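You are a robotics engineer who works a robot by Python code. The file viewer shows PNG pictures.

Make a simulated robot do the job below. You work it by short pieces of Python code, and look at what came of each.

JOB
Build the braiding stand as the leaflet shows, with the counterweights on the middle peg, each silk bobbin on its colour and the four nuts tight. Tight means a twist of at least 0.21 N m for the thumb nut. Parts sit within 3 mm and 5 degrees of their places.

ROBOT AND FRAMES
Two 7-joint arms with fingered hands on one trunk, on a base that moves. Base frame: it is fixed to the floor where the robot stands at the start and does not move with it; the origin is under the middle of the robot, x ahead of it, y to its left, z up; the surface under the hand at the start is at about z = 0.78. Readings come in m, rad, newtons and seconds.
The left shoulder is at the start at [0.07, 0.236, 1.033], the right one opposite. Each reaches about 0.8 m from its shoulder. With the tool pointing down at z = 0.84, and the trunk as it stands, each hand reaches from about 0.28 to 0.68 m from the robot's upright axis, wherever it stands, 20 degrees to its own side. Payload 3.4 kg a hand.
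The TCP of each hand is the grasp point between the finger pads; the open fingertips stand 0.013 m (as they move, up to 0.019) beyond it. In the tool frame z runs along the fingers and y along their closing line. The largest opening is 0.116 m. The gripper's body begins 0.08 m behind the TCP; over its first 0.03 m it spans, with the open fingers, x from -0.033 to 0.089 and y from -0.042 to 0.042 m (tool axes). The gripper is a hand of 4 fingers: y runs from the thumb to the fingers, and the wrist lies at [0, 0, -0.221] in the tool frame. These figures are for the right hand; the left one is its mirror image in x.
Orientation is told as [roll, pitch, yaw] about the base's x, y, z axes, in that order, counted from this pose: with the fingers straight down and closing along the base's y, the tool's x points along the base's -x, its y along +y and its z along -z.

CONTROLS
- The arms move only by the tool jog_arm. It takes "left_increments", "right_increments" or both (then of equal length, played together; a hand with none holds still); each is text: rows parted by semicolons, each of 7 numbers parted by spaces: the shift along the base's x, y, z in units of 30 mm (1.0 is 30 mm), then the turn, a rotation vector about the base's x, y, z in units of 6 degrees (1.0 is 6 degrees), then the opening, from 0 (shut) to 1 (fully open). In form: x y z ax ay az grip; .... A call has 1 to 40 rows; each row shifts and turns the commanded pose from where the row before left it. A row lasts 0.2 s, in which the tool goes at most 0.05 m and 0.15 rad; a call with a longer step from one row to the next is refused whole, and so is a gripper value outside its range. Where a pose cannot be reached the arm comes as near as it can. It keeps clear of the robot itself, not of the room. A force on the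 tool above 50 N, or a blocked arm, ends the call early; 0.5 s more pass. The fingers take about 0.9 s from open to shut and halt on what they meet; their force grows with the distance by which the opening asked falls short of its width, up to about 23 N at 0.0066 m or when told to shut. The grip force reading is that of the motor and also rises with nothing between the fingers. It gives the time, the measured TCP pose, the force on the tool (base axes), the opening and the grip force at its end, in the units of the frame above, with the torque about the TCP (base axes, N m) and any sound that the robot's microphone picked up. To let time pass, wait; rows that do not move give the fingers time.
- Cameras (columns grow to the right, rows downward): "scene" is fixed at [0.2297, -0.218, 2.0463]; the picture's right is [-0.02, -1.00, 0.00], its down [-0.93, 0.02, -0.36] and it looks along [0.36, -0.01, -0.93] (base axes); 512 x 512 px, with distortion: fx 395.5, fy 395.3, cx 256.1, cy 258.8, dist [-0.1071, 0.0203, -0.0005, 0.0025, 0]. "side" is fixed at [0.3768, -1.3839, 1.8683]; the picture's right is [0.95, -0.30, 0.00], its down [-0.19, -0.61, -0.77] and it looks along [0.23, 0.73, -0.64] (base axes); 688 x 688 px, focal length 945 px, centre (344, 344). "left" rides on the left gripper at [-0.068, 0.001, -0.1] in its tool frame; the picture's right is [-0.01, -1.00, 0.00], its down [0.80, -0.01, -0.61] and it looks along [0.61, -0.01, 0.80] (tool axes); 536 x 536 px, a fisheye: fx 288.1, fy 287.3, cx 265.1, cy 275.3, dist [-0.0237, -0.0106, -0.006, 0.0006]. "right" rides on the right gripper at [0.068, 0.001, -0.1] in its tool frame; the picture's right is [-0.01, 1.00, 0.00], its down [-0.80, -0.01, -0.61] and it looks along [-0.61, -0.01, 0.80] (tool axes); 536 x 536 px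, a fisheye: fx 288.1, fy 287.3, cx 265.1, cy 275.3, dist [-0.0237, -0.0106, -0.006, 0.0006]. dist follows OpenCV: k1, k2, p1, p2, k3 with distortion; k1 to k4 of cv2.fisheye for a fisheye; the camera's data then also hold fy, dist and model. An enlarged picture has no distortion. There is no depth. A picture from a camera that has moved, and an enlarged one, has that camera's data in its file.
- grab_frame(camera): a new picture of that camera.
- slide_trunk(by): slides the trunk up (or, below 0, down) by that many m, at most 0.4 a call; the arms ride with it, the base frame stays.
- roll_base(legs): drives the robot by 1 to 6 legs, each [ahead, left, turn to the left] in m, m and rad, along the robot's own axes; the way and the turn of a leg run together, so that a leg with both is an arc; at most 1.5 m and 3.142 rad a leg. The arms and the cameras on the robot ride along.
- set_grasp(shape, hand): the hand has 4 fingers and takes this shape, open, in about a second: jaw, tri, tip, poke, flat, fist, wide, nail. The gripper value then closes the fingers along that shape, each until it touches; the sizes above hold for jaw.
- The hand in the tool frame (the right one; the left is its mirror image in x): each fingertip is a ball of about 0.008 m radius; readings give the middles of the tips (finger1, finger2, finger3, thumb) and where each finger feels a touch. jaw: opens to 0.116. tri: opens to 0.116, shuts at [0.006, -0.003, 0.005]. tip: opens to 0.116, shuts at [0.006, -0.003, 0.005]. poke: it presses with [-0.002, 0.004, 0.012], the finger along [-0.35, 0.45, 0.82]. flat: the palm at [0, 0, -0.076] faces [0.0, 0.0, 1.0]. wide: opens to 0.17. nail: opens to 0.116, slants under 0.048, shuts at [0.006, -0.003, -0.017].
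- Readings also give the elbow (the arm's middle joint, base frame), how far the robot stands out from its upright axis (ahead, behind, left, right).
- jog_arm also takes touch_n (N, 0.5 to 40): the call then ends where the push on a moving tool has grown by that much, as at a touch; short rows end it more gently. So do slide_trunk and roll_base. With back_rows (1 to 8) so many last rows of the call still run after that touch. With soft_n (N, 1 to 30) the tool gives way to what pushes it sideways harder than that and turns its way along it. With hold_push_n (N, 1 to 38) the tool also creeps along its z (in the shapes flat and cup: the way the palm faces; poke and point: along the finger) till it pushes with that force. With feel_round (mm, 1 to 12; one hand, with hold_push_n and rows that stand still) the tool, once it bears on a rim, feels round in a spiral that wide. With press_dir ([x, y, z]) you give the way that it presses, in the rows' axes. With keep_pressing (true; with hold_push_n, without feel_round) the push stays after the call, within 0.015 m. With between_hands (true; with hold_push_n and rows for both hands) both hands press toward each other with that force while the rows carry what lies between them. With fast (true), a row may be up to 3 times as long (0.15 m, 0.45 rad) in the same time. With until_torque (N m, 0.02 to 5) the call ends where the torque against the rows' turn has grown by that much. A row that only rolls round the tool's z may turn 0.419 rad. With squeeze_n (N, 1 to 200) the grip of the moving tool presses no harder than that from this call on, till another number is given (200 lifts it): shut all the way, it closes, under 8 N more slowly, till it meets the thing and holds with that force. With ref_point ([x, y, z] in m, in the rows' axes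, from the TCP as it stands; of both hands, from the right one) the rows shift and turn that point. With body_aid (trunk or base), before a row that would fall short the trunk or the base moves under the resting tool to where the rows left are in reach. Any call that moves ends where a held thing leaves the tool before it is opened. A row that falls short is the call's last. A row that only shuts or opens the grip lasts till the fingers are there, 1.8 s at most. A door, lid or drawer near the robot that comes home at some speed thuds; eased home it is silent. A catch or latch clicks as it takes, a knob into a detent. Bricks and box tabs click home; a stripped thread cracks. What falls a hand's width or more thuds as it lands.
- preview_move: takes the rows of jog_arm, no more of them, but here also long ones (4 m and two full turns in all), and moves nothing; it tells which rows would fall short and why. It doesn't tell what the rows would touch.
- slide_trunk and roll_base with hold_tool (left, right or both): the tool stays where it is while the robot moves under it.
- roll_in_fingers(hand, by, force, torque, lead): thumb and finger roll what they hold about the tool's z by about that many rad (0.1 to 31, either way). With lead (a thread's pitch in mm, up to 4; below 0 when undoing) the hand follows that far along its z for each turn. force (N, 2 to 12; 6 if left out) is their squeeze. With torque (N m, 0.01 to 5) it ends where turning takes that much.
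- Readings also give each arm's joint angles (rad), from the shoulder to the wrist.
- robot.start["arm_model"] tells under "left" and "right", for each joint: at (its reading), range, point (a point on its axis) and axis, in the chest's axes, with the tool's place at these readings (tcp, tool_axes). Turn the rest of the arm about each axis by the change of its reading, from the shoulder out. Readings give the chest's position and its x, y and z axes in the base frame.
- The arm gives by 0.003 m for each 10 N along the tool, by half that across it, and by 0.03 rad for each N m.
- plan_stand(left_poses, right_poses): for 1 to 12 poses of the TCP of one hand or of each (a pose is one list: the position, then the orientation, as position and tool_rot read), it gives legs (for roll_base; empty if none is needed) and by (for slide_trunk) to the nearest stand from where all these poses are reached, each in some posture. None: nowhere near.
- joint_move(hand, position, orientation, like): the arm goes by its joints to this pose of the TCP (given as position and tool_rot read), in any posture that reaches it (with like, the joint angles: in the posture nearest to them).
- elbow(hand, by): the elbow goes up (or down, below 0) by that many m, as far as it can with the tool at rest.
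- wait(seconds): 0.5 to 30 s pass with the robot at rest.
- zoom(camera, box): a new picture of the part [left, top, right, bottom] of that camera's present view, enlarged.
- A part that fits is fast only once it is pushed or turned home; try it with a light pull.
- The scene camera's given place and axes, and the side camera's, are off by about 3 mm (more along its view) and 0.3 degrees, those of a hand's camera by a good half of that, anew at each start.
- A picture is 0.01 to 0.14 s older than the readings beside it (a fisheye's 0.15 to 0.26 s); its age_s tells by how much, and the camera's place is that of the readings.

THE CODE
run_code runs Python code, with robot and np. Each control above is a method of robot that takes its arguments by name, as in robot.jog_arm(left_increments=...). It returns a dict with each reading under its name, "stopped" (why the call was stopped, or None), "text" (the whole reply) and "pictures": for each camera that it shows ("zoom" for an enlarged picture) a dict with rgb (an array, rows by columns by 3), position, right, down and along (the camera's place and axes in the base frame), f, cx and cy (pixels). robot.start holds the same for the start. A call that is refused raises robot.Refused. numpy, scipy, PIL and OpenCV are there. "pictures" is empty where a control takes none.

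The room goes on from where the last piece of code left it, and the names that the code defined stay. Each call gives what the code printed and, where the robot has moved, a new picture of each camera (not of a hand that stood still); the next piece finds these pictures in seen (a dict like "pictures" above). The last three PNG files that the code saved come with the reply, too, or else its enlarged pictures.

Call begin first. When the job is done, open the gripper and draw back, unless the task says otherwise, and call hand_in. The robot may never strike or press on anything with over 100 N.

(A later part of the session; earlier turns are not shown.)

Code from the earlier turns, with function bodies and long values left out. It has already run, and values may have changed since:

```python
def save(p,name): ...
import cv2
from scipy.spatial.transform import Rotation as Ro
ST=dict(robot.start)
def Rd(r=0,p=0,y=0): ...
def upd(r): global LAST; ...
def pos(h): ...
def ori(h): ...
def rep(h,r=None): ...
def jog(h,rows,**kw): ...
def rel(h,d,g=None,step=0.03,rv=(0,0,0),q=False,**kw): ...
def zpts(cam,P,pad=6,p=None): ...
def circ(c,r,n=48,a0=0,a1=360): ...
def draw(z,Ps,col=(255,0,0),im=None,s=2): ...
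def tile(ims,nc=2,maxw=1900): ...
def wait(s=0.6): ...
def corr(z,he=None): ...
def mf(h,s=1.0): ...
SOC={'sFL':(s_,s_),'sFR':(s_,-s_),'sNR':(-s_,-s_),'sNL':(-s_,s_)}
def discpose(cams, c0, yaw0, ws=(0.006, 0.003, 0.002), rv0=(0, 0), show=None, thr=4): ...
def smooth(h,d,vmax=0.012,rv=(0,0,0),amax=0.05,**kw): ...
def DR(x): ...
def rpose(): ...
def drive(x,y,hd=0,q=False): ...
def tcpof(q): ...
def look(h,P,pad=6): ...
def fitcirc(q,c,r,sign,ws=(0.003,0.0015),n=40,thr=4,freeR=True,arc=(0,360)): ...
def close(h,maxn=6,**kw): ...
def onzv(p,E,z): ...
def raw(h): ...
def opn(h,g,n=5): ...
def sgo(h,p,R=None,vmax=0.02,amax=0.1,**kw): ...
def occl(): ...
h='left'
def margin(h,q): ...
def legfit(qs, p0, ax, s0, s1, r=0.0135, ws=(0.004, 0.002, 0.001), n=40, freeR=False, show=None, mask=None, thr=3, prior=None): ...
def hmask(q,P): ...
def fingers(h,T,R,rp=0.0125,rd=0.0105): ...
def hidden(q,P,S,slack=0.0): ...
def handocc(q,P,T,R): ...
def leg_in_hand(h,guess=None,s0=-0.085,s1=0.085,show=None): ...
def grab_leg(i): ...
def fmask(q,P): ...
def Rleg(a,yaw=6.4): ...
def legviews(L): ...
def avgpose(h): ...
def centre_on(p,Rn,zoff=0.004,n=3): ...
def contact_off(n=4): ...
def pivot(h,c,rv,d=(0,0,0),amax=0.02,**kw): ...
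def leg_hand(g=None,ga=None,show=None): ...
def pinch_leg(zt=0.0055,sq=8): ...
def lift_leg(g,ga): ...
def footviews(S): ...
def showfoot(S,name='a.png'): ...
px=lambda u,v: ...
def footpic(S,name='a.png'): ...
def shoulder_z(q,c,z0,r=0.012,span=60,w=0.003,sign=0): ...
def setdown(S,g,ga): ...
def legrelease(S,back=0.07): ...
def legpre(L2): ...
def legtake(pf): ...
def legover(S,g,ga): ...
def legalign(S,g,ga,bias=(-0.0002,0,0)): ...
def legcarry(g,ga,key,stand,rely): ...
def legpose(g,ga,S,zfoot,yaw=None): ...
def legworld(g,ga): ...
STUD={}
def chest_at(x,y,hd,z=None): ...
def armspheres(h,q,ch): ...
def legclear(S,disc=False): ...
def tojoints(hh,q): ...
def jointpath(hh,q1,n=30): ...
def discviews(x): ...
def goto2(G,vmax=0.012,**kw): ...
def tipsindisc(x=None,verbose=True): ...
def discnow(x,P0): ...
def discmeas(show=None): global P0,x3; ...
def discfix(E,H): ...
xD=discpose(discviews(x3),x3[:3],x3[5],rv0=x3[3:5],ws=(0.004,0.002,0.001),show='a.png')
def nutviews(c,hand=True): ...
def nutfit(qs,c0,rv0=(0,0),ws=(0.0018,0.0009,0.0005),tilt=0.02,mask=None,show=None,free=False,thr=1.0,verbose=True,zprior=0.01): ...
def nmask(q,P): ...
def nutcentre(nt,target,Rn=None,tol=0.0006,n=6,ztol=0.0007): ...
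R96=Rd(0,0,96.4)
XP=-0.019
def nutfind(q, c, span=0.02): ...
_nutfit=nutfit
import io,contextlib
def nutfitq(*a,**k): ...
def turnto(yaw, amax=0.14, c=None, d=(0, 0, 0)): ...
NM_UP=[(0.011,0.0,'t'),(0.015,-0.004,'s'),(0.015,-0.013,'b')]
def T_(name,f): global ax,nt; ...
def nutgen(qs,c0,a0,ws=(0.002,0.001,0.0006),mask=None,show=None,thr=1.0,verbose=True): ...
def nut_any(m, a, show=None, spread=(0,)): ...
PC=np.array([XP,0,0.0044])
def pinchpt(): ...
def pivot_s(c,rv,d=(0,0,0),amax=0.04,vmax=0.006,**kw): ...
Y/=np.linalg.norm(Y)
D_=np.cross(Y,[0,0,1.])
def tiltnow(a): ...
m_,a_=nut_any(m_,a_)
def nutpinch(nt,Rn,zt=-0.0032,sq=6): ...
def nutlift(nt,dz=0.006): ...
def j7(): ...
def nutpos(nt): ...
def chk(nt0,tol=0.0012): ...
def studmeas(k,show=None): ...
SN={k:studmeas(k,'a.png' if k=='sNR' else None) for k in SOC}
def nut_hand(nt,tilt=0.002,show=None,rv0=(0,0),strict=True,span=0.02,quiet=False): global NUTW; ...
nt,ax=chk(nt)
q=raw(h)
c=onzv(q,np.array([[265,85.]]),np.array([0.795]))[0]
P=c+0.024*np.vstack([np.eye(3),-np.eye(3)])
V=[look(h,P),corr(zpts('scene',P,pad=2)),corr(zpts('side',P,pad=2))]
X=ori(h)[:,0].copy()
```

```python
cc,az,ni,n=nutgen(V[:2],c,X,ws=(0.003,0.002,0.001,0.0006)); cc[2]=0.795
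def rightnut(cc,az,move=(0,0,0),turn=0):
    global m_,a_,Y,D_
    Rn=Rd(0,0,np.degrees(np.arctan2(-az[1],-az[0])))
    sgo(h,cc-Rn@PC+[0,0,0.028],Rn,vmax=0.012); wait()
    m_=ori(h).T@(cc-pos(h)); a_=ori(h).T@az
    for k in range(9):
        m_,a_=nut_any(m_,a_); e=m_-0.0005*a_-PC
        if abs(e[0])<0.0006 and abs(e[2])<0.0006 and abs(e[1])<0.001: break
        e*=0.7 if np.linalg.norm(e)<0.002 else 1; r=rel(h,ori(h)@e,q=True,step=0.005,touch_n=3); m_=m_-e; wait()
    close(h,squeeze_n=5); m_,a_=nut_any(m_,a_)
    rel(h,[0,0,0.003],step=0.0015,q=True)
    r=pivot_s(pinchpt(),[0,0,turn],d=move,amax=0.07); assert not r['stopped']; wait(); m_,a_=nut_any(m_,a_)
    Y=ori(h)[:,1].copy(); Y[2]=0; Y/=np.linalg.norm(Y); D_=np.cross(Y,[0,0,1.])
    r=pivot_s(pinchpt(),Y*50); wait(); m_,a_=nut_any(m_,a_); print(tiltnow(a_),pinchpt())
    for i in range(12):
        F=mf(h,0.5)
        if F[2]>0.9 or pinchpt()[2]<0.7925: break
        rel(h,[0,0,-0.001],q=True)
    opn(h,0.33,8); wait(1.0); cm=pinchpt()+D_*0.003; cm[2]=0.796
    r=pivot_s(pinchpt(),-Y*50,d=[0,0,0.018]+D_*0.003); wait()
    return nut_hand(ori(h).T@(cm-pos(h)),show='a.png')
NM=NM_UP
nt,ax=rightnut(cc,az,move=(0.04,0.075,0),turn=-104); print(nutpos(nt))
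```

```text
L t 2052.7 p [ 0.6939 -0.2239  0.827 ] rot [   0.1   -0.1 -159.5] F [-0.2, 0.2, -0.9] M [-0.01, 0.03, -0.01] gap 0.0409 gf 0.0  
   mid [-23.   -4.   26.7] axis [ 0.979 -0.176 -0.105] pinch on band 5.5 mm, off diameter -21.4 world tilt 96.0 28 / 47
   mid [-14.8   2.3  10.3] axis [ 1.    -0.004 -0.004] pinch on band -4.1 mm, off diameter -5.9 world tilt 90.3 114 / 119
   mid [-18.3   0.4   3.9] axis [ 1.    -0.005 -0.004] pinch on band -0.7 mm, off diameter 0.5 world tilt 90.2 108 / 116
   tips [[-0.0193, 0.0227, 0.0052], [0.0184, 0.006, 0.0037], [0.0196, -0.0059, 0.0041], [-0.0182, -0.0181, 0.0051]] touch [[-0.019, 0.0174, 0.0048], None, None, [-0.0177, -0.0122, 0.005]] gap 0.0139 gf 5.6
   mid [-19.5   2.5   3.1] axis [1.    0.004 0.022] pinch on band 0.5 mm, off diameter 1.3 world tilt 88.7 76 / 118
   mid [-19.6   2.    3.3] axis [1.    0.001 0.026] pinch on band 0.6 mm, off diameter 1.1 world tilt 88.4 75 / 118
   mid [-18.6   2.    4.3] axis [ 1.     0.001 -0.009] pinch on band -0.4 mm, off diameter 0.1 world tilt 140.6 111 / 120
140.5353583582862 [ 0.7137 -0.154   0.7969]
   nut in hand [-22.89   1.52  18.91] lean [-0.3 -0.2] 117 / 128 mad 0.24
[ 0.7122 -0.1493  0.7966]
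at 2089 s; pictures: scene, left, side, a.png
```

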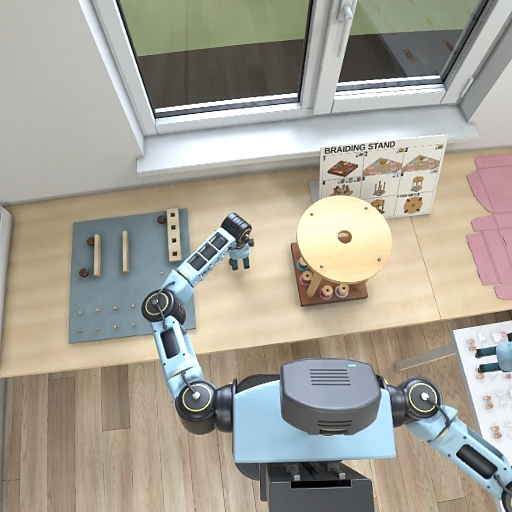

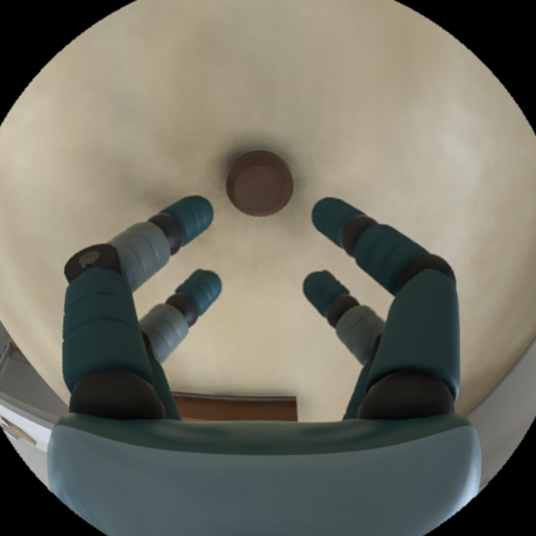

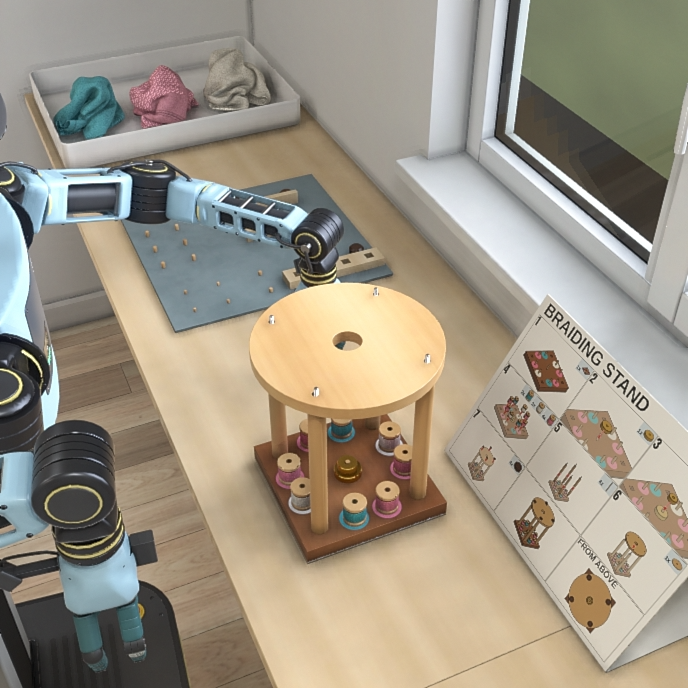

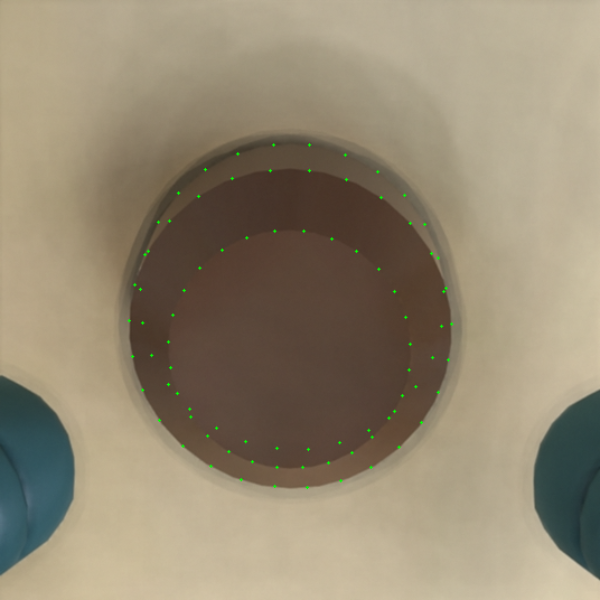

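```python
def nutdown(nt,Rn,x0=0.0,zt=-0.0032):
    nt=nutcentre(nt,np.array([x0,0,0.010]),Rn,ztol=0.003,tol=0.001,n=3)
    nt=nutcentre(nt,np.array([x0,0,-0.001]),Rn,tol=0.0008,ztol=0.001,n=3)
    for k in range(12):
        F=mf(h,0.6); nt,ax=nut_hand(nt); e=nt-[x0,0,zt]; down=F[2]>0.9 or e[2]<0.0007
        if down and abs(e[0])<0.0006 and abs(e[1])<0.0008: break
        e[2]=(0.0006 if not down else (-0.0004 if F[2]>3 else 0)); e[:2]*=0.7
        rel(h,ori(h)@e,q=True); nt=nt-e
    return nt
def tl(tag=''):
    tp=np.array(ST['left_fingertips']); t=LAST.get('left_touch') or [None]*4
    print(tag,'y',(tp[:,1]*1e3).round(1),'z',(tp[:,2]*1e3).round(1),'gf',ST['left_grip_force'],'gap',ST['left_finger_gap'],'touch',[int(v is not None) for v in t],LAST['stopped'] or '')
nt=nutdown(nt,R96)
opn(h,0.17,5); tl('pre')
for i in range(5):
    jog(h,[[0,0,0,0,0,0,0]]*4,squeeze_n=3); tl(i)
nt,ax=nut_hand(nt,tilt=0.1,strict=False)
rel(h,[0,0,0.005],step=0.0015,q=True); wait(); tl('up'); nt,ax=nut_hand(nt,tilt=0.1,show='a.png',strict=False); print(LAST.get('left_touch'))
```

```text
nut in hand [-22.91   1.52  18.88] lean [-0.3 -0.2] 117 / 126 mad 0.27
   nut in hand [-0.07  0.73  9.28] lean [-0.2 -0.2] 119 / 131 mad 0.24
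   nut in hand [-0.24  0.75  9.24] lean [-0.2 -0.2] 118 / 127 mad 0.26
   nut in hand [ 0.51  0.57 -1.58] lean [-0.2 -0.2] 118 / 126 mad 0.24
   nut in hand [ 0.47  0.55 -1.69] lean [-0.2 -0.2] 117 / 124 mad 0.21
   nut in hand [-0.77 -0.7  -2.61] lean [-0.3 -0.2] 118 / 124 mad 0.23
   nut in hand [-0.05  0.15 -1.64] lean [-0.2 -0.1] 115 / 125 mad 0.25
   nut in hand [ 0.39  0.08 -2.18] lean [-0.2 -0.1] 115 / 123 mad 0.22
   nut in hand [ 0.73  0.01 -2.49] lean [-0.2 -0.2] 117 / 126 mad 0.27
   nut in hand [ 0.22 -0.26 -2.62] lean [-0.2 -0.1] 118 / 127 mad 0.26
pre y [ 17.7  16.8 -17.4 -17.2] z [5.3 4.1 4.5 5.5] gf 0.1 gap 0.019 touch [0, 0, 0, 1] stopped in row 2 (left hand): the held thing left the tool; the commanded pose is now the measured one
0 y [ 7.9  7.9 -9.9 -7.5] z [4.2 5.1 4.7 3.6] gf 3.5 gap 0.0013 touch [1, 1, 1, 1] 
1 y [ 7.9  8.6 -9.9 -7.5] z [4.2 3.8 4.7 3.6] gf 3.8 gap 0.0017 touch [1, 1, 1, 1] 
2 y [ 7.9  8.6 -9.9 -7.5] z [4.2 3.8 4.7 3.6] gf 3.1 gap 0.0017 touch [1, 1, 1, 1] 
3 y [ 7.9  8.6 -9.9 -7.5] z [4.2 3.8 4.7 3.6] gf 2.7 gap 0.0017 touch [1, 1, 1, 1] 
4 y [ 7.9  8.6 -9.9 -7.5] z [4.2 3.8 4.7 3.6] gf 3.1 gap 0.0017 touch [1, 1, 1, 1] 
   nut in hand [ 0.17 -0.83 -2.82] lean [-0.6 -0.2] 85 / 96 mad 0.24
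up y [ 7.9  8.2 -9.9 -7.5] z [4.2 4.8 4.7 3.6] gf 2.5 gap 0.0017 touch [1, 1, 1, 1] 
   nut in hand [ 0.23 -0.81 -2.7 ] lean [-0.7 -0.4] 82 / 97 mad 0.25
[[-0.0148, 0.0026, 0.0048], [0.0128, 0.0038, 0.0046], [0.0127, -0.0068, 0.0035], [-0.0159, -0.003, 0.0037]]
at 2109 s; pictures: scene, left, side, a.png
```

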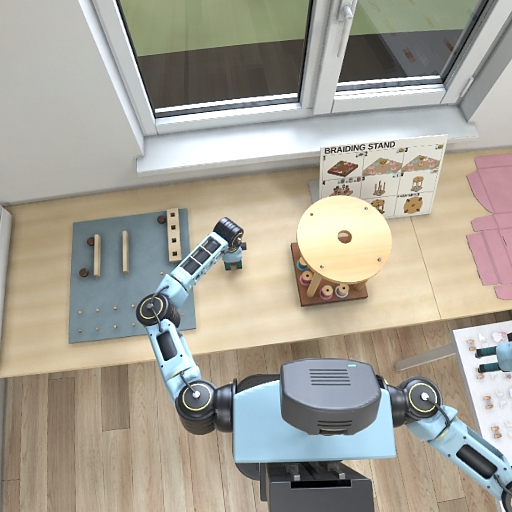

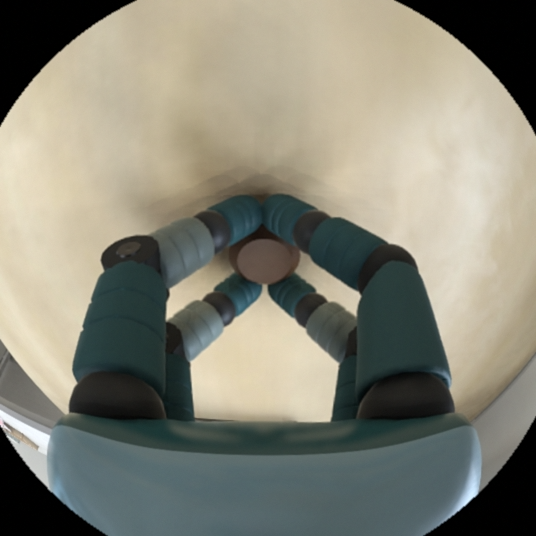

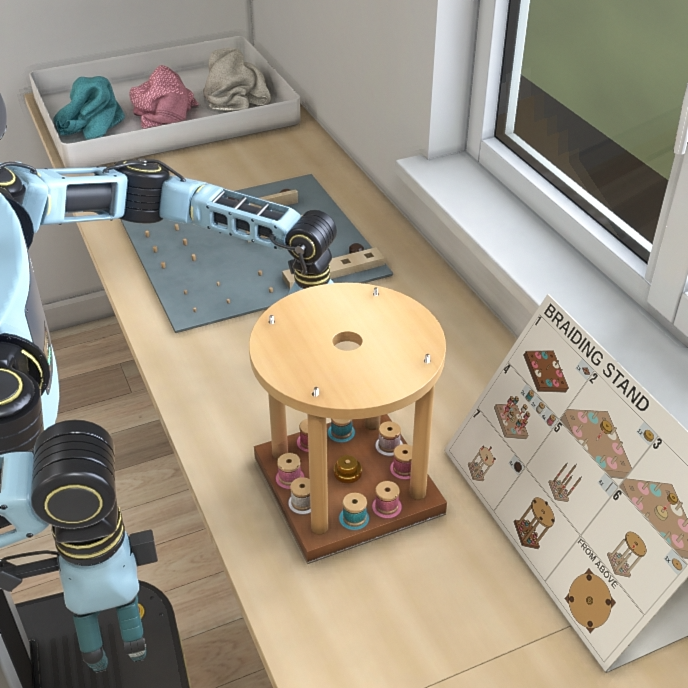

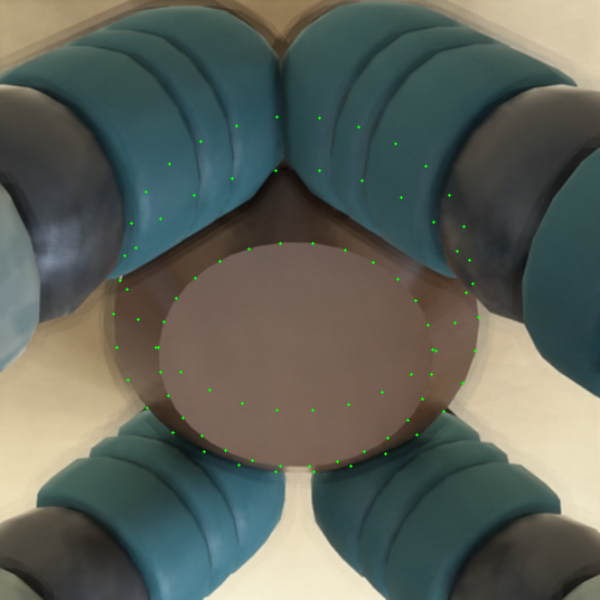

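```python
rel(h,[0,0,-0.005],step=0.0015,q=True); print(mf(h,0.6))
for g_ in(0.06,0.12,0.2):
    jog(h,[[0,0,0,0,0,0,g_]]*4); tl('open %.2f'%g_); wait(0.5); nt,ax=nut_hand(nt,tilt=0.1,strict=False)
```

```text
[-0.17  0.41  1.28]
open 0.06 y [ 11.7  11.7 -11.5 -12.1] z [4.7 5.1 5.3 5. ] gf 0.0 gap 0.0072 touch [0, 0, 1, 1] 
   nut in hand [-0.04 -0.24 -2.32] lean [0.4 0.2] 104 / 108 mad 0.24
open 0.12 y [ 11.4  12.9 -11.1 -13. ] z [3.9 4.4 4.  3.9] gf 0.0 gap 0.0133 touch [1, 0, 1, 1] 
   nut in hand [ 0.54 -0.42 -2.72] lean [ 0.  -0.1] 115 / 120 mad 0.22
open 0.20 y [ 19.5  18.7 -18.7 -18.6] z [4.6 4.4 3.6 5.3] gf 0.1 gap 0.0226 touch [0, 0, 0, 1] 
   nut in hand [ 0.75 -0.23 -2.72] lean [ 0.1 -0.2] 121 / 129 mad 0.21
at 2117 s; pictures: scene, left, side, 3864_zoom.png, 3868_zoom.png, 3872_zoom.png
```

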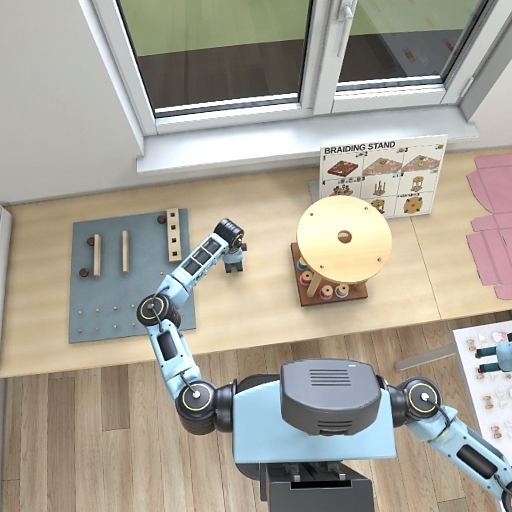

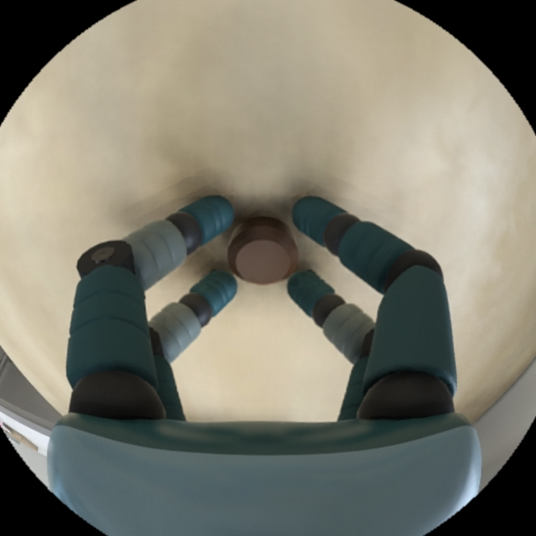

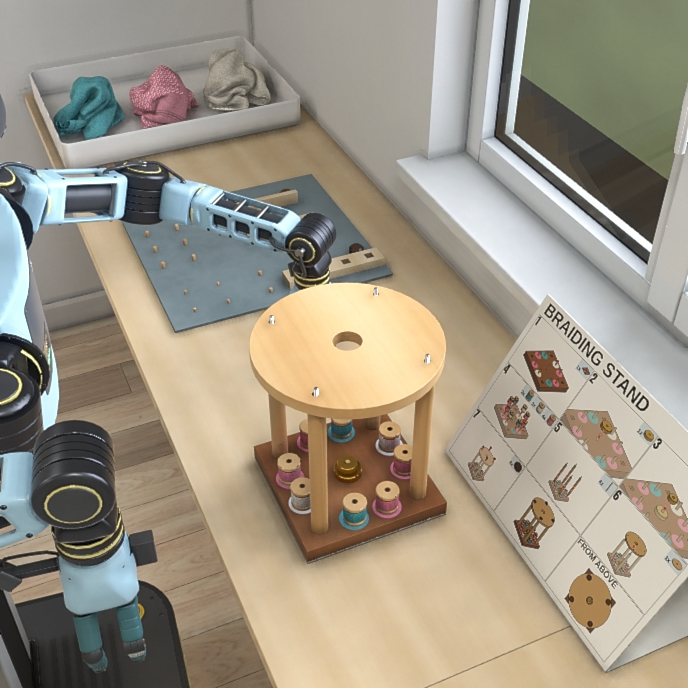

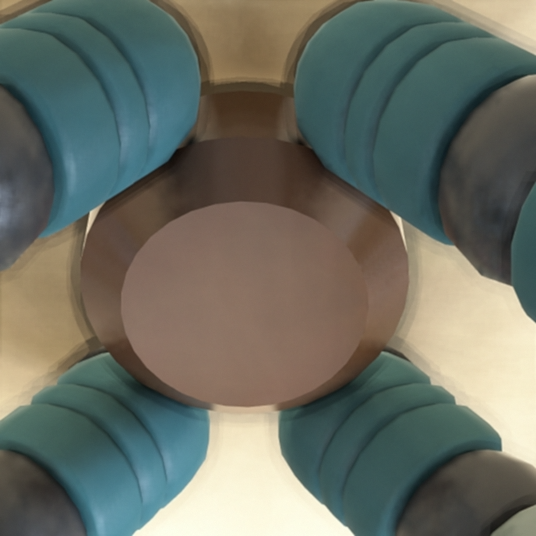

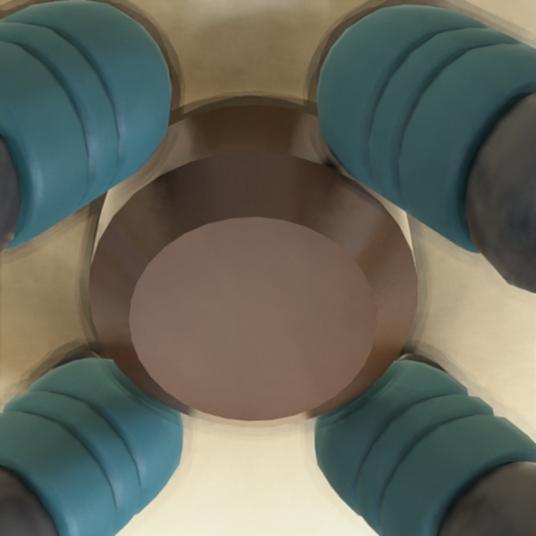

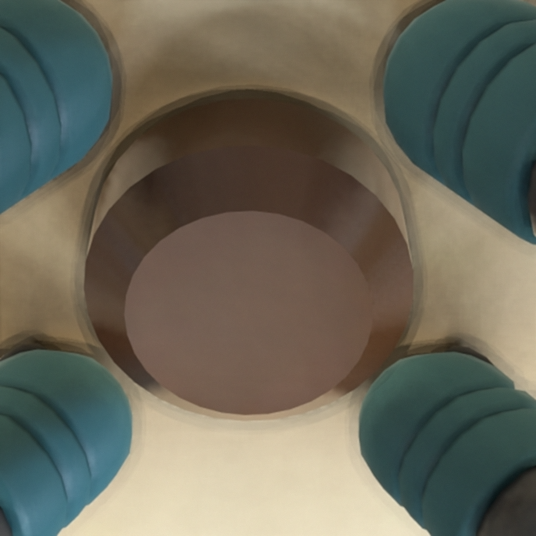

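```python
def close4(sq=3,n=2):
    for i in range(n): jog(h,[[0,0,0,0,0,0,0]]*4,squeeze_n=sq)
    tl('held')
close4(); nt,ax=nut_hand(nt,tilt=0.1)
z0=pos(h)[2]
for i in range(11):
    r=rel(h,[0,0,0.004],step=0.004,q=True); tl('%.0f'%((pos(h)[2]-z0)*1e3))
    if r['stopped']: break
wait(); nt,ax=nut_hand(nt,tilt=0.1,show='a.png')
```

```text
held y [ 9.1  6.7 -8.2 -6.1] z [4.  4.  3.7 4.3] gf 3.4 gap 0.0013 touch [1, 1, 1, 1] 
   nut in hand [ 0.42  0.75 -2.96] lean [-0.4  0.2] 80 / 90 mad 0.24
3 y [ 9.1  6.7 -8.2 -6.1] z [4.  4.  3.7 4.3] gf 2.6 gap 0.0008 touch [1, 1, 1, 1] 
7 y [ 9.1  6.7 -8.2 -6.1] z [4.  4.  3.7 4.3] gf 2.6 gap 0.0008 touch [1, 1, 1, 1] 
11 y [ 9.1  6.7 -8.2 -6.1] z [4.  4.  3.7 4.3] gf 3.1 gap 0.0008 touch [1, 1, 1, 1] 
15 y [ 9.1  6.7 -8.2 -6.1] z [4.  4.  3.7 4.3] gf 3.0 gap 0.0008 touch [1, 1, 1, 1] 
20 y [ 9.1  6.7 -8.2 -6.1] z [4.  4.  3.7 4.3] gf 3.2 gap 0.0008 touch [1, 1, 1, 1] 
23 y [ 9.1  6.7 -8.2 -6.1] z [4.  4.  3.7 4.3] gf 3.4 gap 0.0008 touch [1, 1, 1, 1] 
28 y [ 9.1  6.7 -8.2 -6.1] z [4.  4.  3.7 4.3] gf 3.5 gap 0.0008 touch [1, 1, 1, 1] 
32 y [ 9.1  6.7 -8.2 -6.1] z [4.  4.  3.7 4.3] gf 3.3 gap 0.0008 touch [1, 1, 1, 1] 
36 y [ 9.1  6.7 -8.2 -6.1] z [4.  4.  3.7 4.3] gf 2.0 gap 0.0008 touch [1, 1, 1, 1] 
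40 y [ 9.1  6.7 -8.2 -6.1] z [4.  4.  3.7 4.3] gf 3.1 gap 0.0008 touch [1, 1, 1, 1] 
44 y [ 9.1  6.7 -8.2 -6.1] z [4.  4.  3.7 4.3] gf 3.3 gap 0.0008 touch [1, 1, 1, 1] 
   nut in hand [ 0.5   0.73 -2.86] lean [-0.   0.1] 82 / 91 mad 0.2
at 2127 s; pictures: scene, left, side, a.png
```

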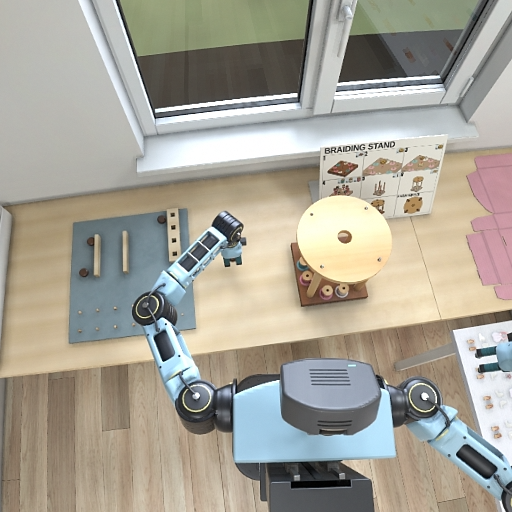

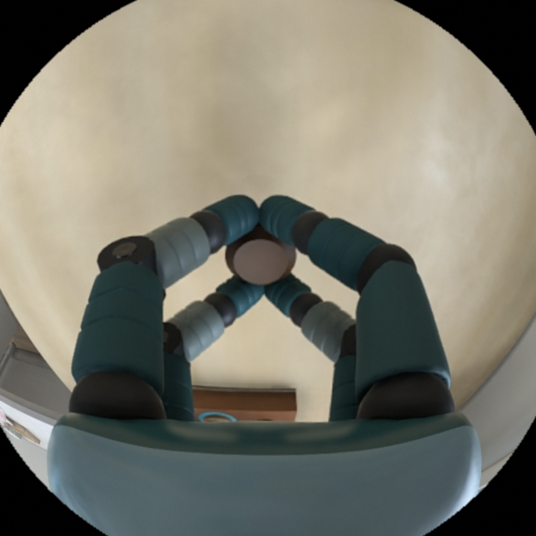

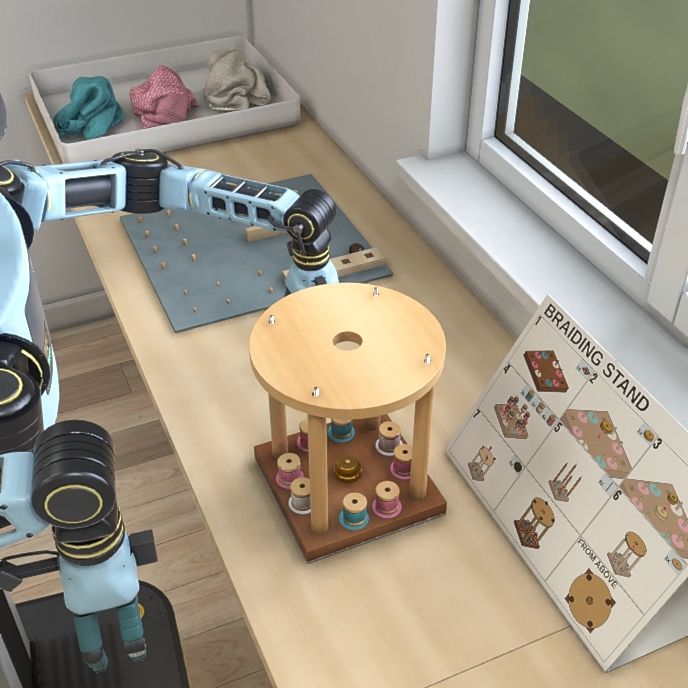

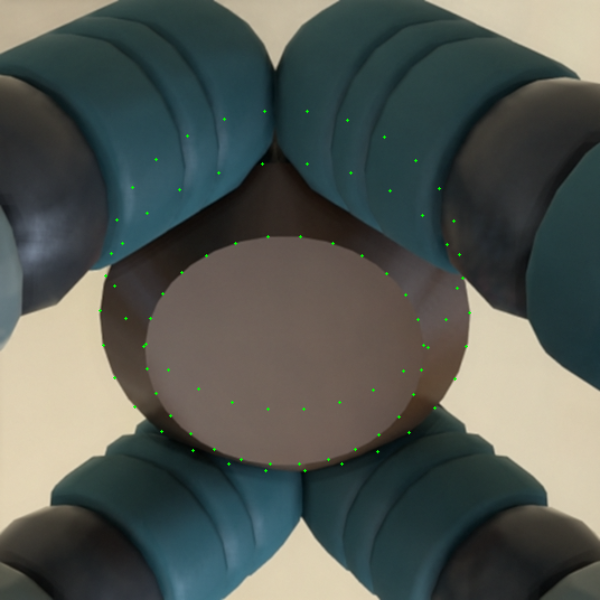

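```python
for vm,dz in((0.004,0.035),(0.004,0.035),(0.012,0.035)):
    smooth(h,[0,0,-dz],0.005); wait(); tl('dn')
    r=smooth(h,[0,0,dz],vm); wait(); tl('up'); assert not r['stopped']
    nt,ax=nut_hand(nt,tilt=0.1)
save(raw(h)['rgb'],'a.png')
```

```text
L t 2129.7 p [ 0.7119 -0.1479  0.8017] rot [ 0.2  0.2 96.5] F [-0.3, -0.4, -0.5] M [0.01, -0.03, 0.03] gap 0.0008 gf 2.9  
dn y [ 9.1  6.7 -8.2 -6.1] z [4.  4.  3.7 4.3] gf 3.6 gap 0.0008 touch [1, 1, 1, 1] 
L t 2132.9 p [ 0.7113 -0.149   0.8376] rot [ 0.1  0.3 96.5] F [0.6, -0.5, -0.5] M [0.0, 0.03, 0.04] gap 0.0008 gf 3.4  
up y [ 9.1  6.7 -8.2 -6.1] z [4.  4.  3.7 4.3] gf 3.3 gap 0.0008 touch [1, 1, 1, 1] 
   nut in hand [ 0.5   0.69 -2.87] lean [-0.1  0.2] 83 / 92 mad 0.23
L t 2135.8 p [ 0.7096 -0.1484  0.8019] rot [ 0.2  0.2 96.5] F [-1.0, 0.2, -0.1] M [0.0, 0.01, 0.0] gap 0.0008 gf 2.6  
dn y [ 9.1  6.7 -8.2 -6.1] z [4.  4.  3.7 4.3] gf 2.9 gap 0.0008 touch [1, 1, 1, 1] 
L t 2139.1 p [ 0.7111 -0.1485  0.8387] rot [ 0.1  0.2 96.5] F [0.4, 0.6, 0.2] M [0.03, 0.01, 0.02] gap 0.0008 gf 2.6  
up y [ 9.1  6.7 -8.2 -6.1] z [4.  4.  3.7 4.3] gf 3.4 gap 0.0008 touch [1, 1, 1, 1] 
   nut in hand [ 0.56  0.7  -2.7 ] lean [-0.1  0.2] 82 / 92 mad 0.25
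L t 2142.2 p [ 0.7109 -0.1483  0.8017] rot [ 0.2  0.2 96.5] F [0.2, 0.3, 0.1] M [0.01, 0.01, 0.04] gap 0.0008 gf 3.0  
dn y [ 9.1  6.7 -8.2 -6.1] z [4.  4.  3.7 4.3] gf 2.9 gap 0.0008 touch [1, 1, 1, 1] 
L t 2143.8 p [ 0.7125 -0.1472  0.8355] rot [ 0.1  0.2 96.5] F [0.1, -0.9, -0.3] M [0.0, 0.0, -0.03] gap 0.0008 gf 3.2  
up y [ 9.1  6.7 -8.2 -6.1] z [4.  4.  3.7 4.3] gf 3.1 gap 0.0008 touch [1, 1, 1, 1] 
   nut in hand [ 0.51  0.65 -2.85] lean [-0.   0.2] 83 / 93 mad 0.27
at 2144 s; pictures: scene, side, a.png
```

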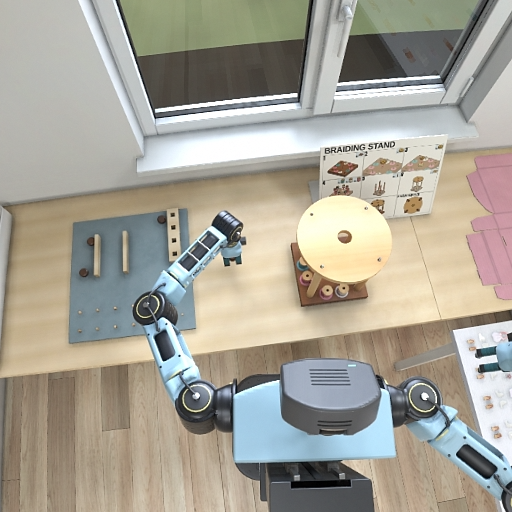

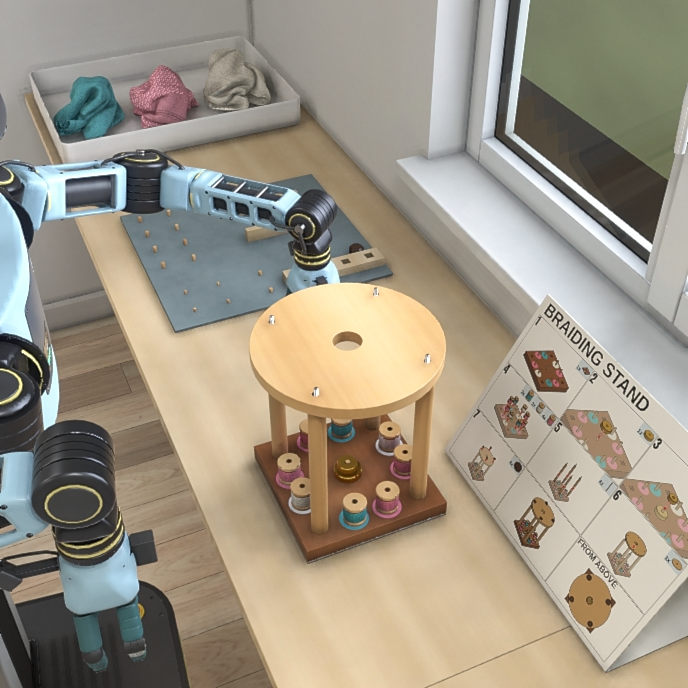

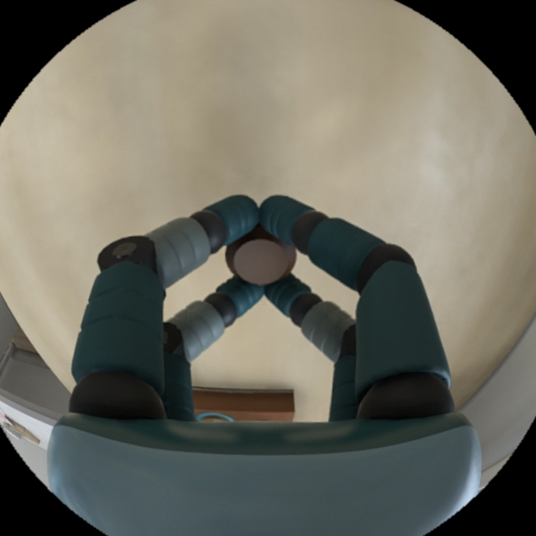

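```python
def chk(nt0,tol=0.002):
    wait(); nt,ax=nut_hand(nt0,tilt=0.1)
    assert np.linalg.norm(nt-nt0)<tol and nt[2]<-0.0015,'nut shifts'
    return nt,ax
def spin(deg,amax=0.1,d=(0,0,0),**kw): return pivot_s(pos(h),[0,0,deg],d=d,amax=amax,**kw)
r=spin(np.degrees(2.3-j7())); nt,ax=chk(nt)
up=min(1.121-pos(h)[2],ST['trunk travel left (down, up)'][1]-0.004)
r=upd(robot.slide_trunk(by=float(up),touch_n=6)); print(r['stopped']); rep(h); nt,ax=chk(nt)
smooth(h,[0,-0.11,1.121-pos(h)[2]],0.008); nt,ax=chk(nt)
d=SN['sNR']-nutpos(nt); rp=rpose(); print(rp+np.r_[d[:2],0])
drive(rp[0]+d[0]+0.012,rp[1]+d[1]+0.012,0); nt,ax=chk(nt)
print(ST['left_joint angles'],ST["left joints allow a turn about the tool's z of"],nutpos(nt))
save(raw(h)['rgb'],'a.png')
```

```text
nut in hand [ 0.48  0.67 -2.86] lean [0.1 0.3] 82 / 91 mad 0.25
None
L t 2167.4 p [ 0.7118 -0.1492  1.1203] rot [  0.1   0.1 179.7] F [-0.2, 0.1, -0.1] M [0.0, 0.01, 0.0] gap 0.0008 gf 3.2  
   nut in hand [ 0.46  0.69 -2.9 ] lean [0.  0.3] 86 / 94 mad 0.2
L t 2172.5 p [ 0.7097 -0.2596  1.1197] rot [  0.1   0.2 179.9] F [0.0, -0.2, -0.3] M [0.01, 0.0, 0.0] gap 0.0008 gf 3.1  
   nut in hand [ 0.46  0.69 -2.89] lean [-0.   0.3] 86 / 93 mad 0.19
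[ 0.0598 -0.6213 -0.003 ]
robot [ 0.072  -0.6103  0.013 ] 
   nut in hand [ 0.47  0.69 -2.88] lean [-0.   0.2] 81 / 90 mad 0.19
[1.176, 0.281, -1.211, 1.227, -2.012, 1.655, 2.426] [5.411, -0.873] [ 0.6183 -0.5339  1.1237]
at 2177 s; pictures: scene, right, left, side, a.png
```

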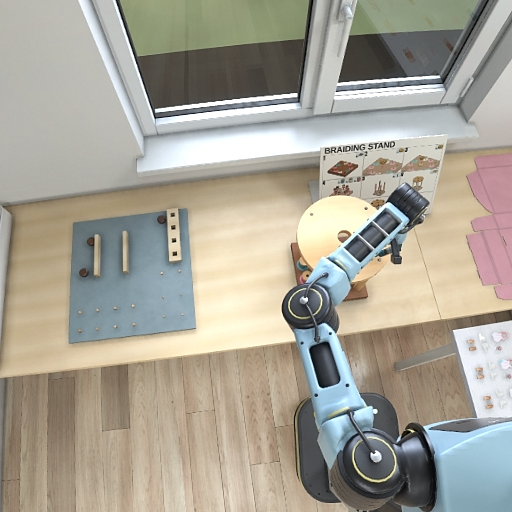

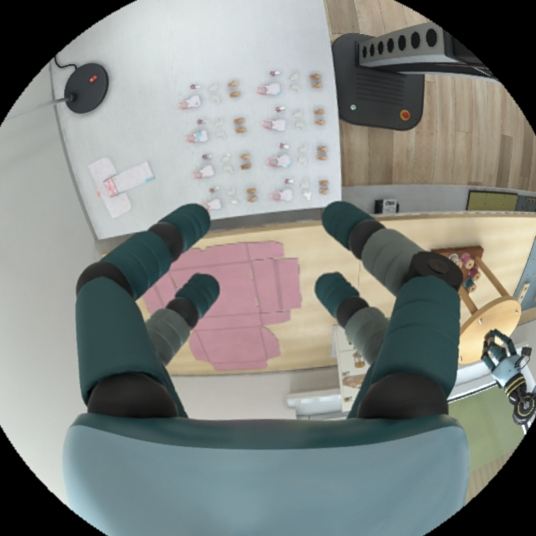

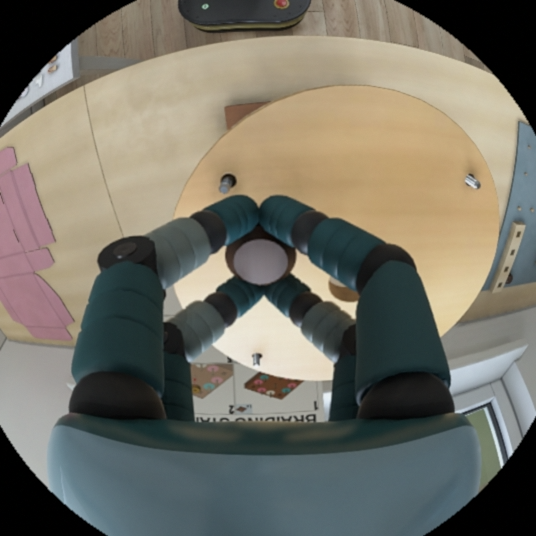

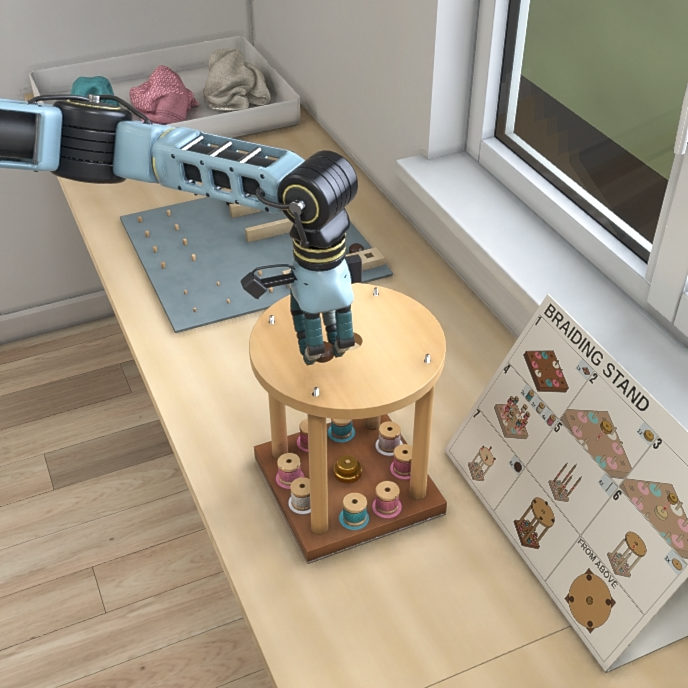

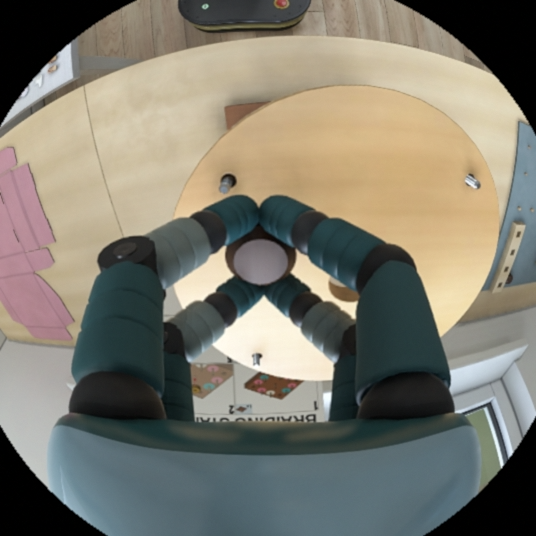

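```python
ZS=0.0113
def handdisc(x0=None):
    x0=xD if x0 is None else x0
    q=raw(h); b=io.StringIO()
    with contextlib.redirect_stdout(b):
        x=discpose([q],x0[:3],x0[5],ws=(0.006,0.003,0.002,0.0012),thr=2.5); x=discpose([q],x[:3],x[5],rv0=x[3:5],ws=(0.0015,0.001),thr=2.5)
    T,R=tcpof(q); return x,T,R,b.getvalue().split('\n')[-2]
def todisc(x,P): return (P-x[:3])@DR(x)
def stud_hand(k,show=None):
    x,T,R,txt=handdisc(); s0=x[:3]+DR(x)@todisc(xD,SN[k]); s0=x[:3]+DR(x)@np.r_[todisc(xD,SN[k])[:2],ZS]
    q=look(h,np.vstack([circ(s0,0.007)[0],circ(s0-[0,0,0.012],0.007)[0]])); T2,R2=tcpof(q)
    best=None
    for dx in(0,-0.0007,0.0007):
        for dy in(0,-0.0007,0.0007):
            try: c,r,n=fitcirc(q,T2+R2@(R.T@(s0-T))+[dx,dy,0],0.002,0,ws=(0.0006,0.0004,0.0002),thr=1.5,freeR=False)
            except Exception: continue
            if best is None or n>best[2]: best=(c,r,n)
    c,r,n=best; c,r,n=fitcirc(q,c,0.002,0,ws=(0.0003,0.0002),thr=1.5)
    if show: save(draw(q,np.vstack([circ(c,r,16)[0],circ(c-[0,0,0.0015],0.003,16)[0],circ(c-[0,0,ZS],0.003,16)[0]]),s=1),show)
    sd=todisc(x,T+R@(R2.T@(c-T2))); print('  ',txt,'\n   stud in disc',(sd*1e3).round(2),'r %.2f'%(r*1e3),n,'fixed cams',(todisc(xD,SN[k])*1e3).round(2)); return sd
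sd=stud_hand('sNR','a.png')
```

```text
disc c [ 0.6697 -0.4665  1.0663] tilt [-0.06 -0.09] yaw 5.93 n 115 res 0.25 
   stud in disc [-76.4 -78.7  11.3] r 1.96 40 fixed cams [-76.96 -79.59  11.22]
at 2177 s; pictures: a.png
```

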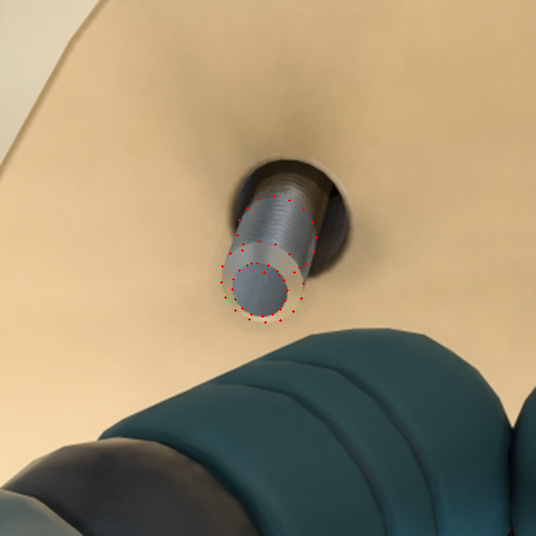

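```python
def nutservo(sd,nt,ax,hover=0.003,tol=0.0004,n=12):
    for i in range(n):
        wait(); x,T,R,txt=handdisc(); bot=T+R@(nt+ax*0.016); e=x[:3]+DR(x)@sd+[0,0,hover]-bot
        tl_=np.degrees(np.cross(ori(h)@ax,[0,0,-1.])); print('   err',(e*1e3).round(2),'tilt',tl_[:2].round(1),txt[-15:])
        if np.linalg.norm(e[:2])<tol and abs(e[2])<0.0012: return True
        if np.linalg.norm(e[:2])>0.004 and e[2]<-0.012: e[2]+=0.010
        if abs(e[2])<0.001: e[2]=0
        rv=tl_*(np.linalg.norm(tl_)>0.7)
        r=pivot_s(bot,rv,d=e*(1 if np.linalg.norm(e)>0.002 else 0.6),vmax=0.005); assert not r['stopped']
    return False
def sideview(S,name='a.png',extra=True):
    P=np.vstack([circ(S+[0,0,0.022],0.024)[0],circ(S-[0,0,0.012],0.024)[0]]); q=corr(zpts('side',P,pad=1))
    save(draw(q,np.array([S+[0,0,z_] for z_ in np.arange(-0.012,0.03,0.002)]),(0,255,0),s=1),name); return q
print(nutservo(sd,nt,ax)); nt,ax=chk(nt)
q=sideview(SN['sNR'])
cc,az,ni,n=nutgen([q],SN['sNR']+[0,0,0.011],[0,0,1.],mask=nmask); print((cc-SN['sNR'])*1e3,az,ni,n,'across view',(cc-SN['sNR']-[0,0,0.011])@np.array(q['right'])*1e3)
```

```text
err [-14.51 -19.98 -26.73] tilt [0.4 0.1]  n 115 res 0.21
   err [ -2.17   0.65 -10.23] tilt [0.4 0.1] 1 n 95 res 0.26
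   err [ 2.85 -1.49  1.88] tilt [0.4 0.1] 63 n 93 res 0.3
   err [-2.92  2.   -2.2 ] tilt [0.4 0.1] 2 n 91 res 0.23
   err [ 3.05 -1.63  2.02] tilt [0.4 0.1] 7 n 95 res 0.27
   err [-3.04  1.87 -2.47] tilt [0.4 0.1] 9 n 90 res 0.22
   err [ 3.13 -1.42  1.35] tilt [0.4 0.1] 66 n 91 res 0.3
   err [-2.22  0.74 -1.25] tilt [0.4 0.1] 2 n 96 res 0.23
   err [ 0.01 -1.12  0.5 ] tilt [0.4 0.1] 6 n 90 res 0.24
   err [ 2.8  -1.3   1.77] tilt [0.4 0.1] 2 n 98 res 0.22
   err [-1.85  1.34 -1.39] tilt [0.4 0.1] 1 n 95 res 0.21
   err [ 2.84 -1.62  1.88] tilt [0.4 0.1] 2 n 78 res 0.26
False
   nut in hand [ 0.49  0.69 -2.83] lean [-0.   0.3] 81 / 91 mad 0.23
[ 2.2043 -0.7791 11.0965] [0.001  0.0057 1.    ] 37 48 across view 2.3364235761840324
at 2193 s; pictures: scene, left, side, a.png
```

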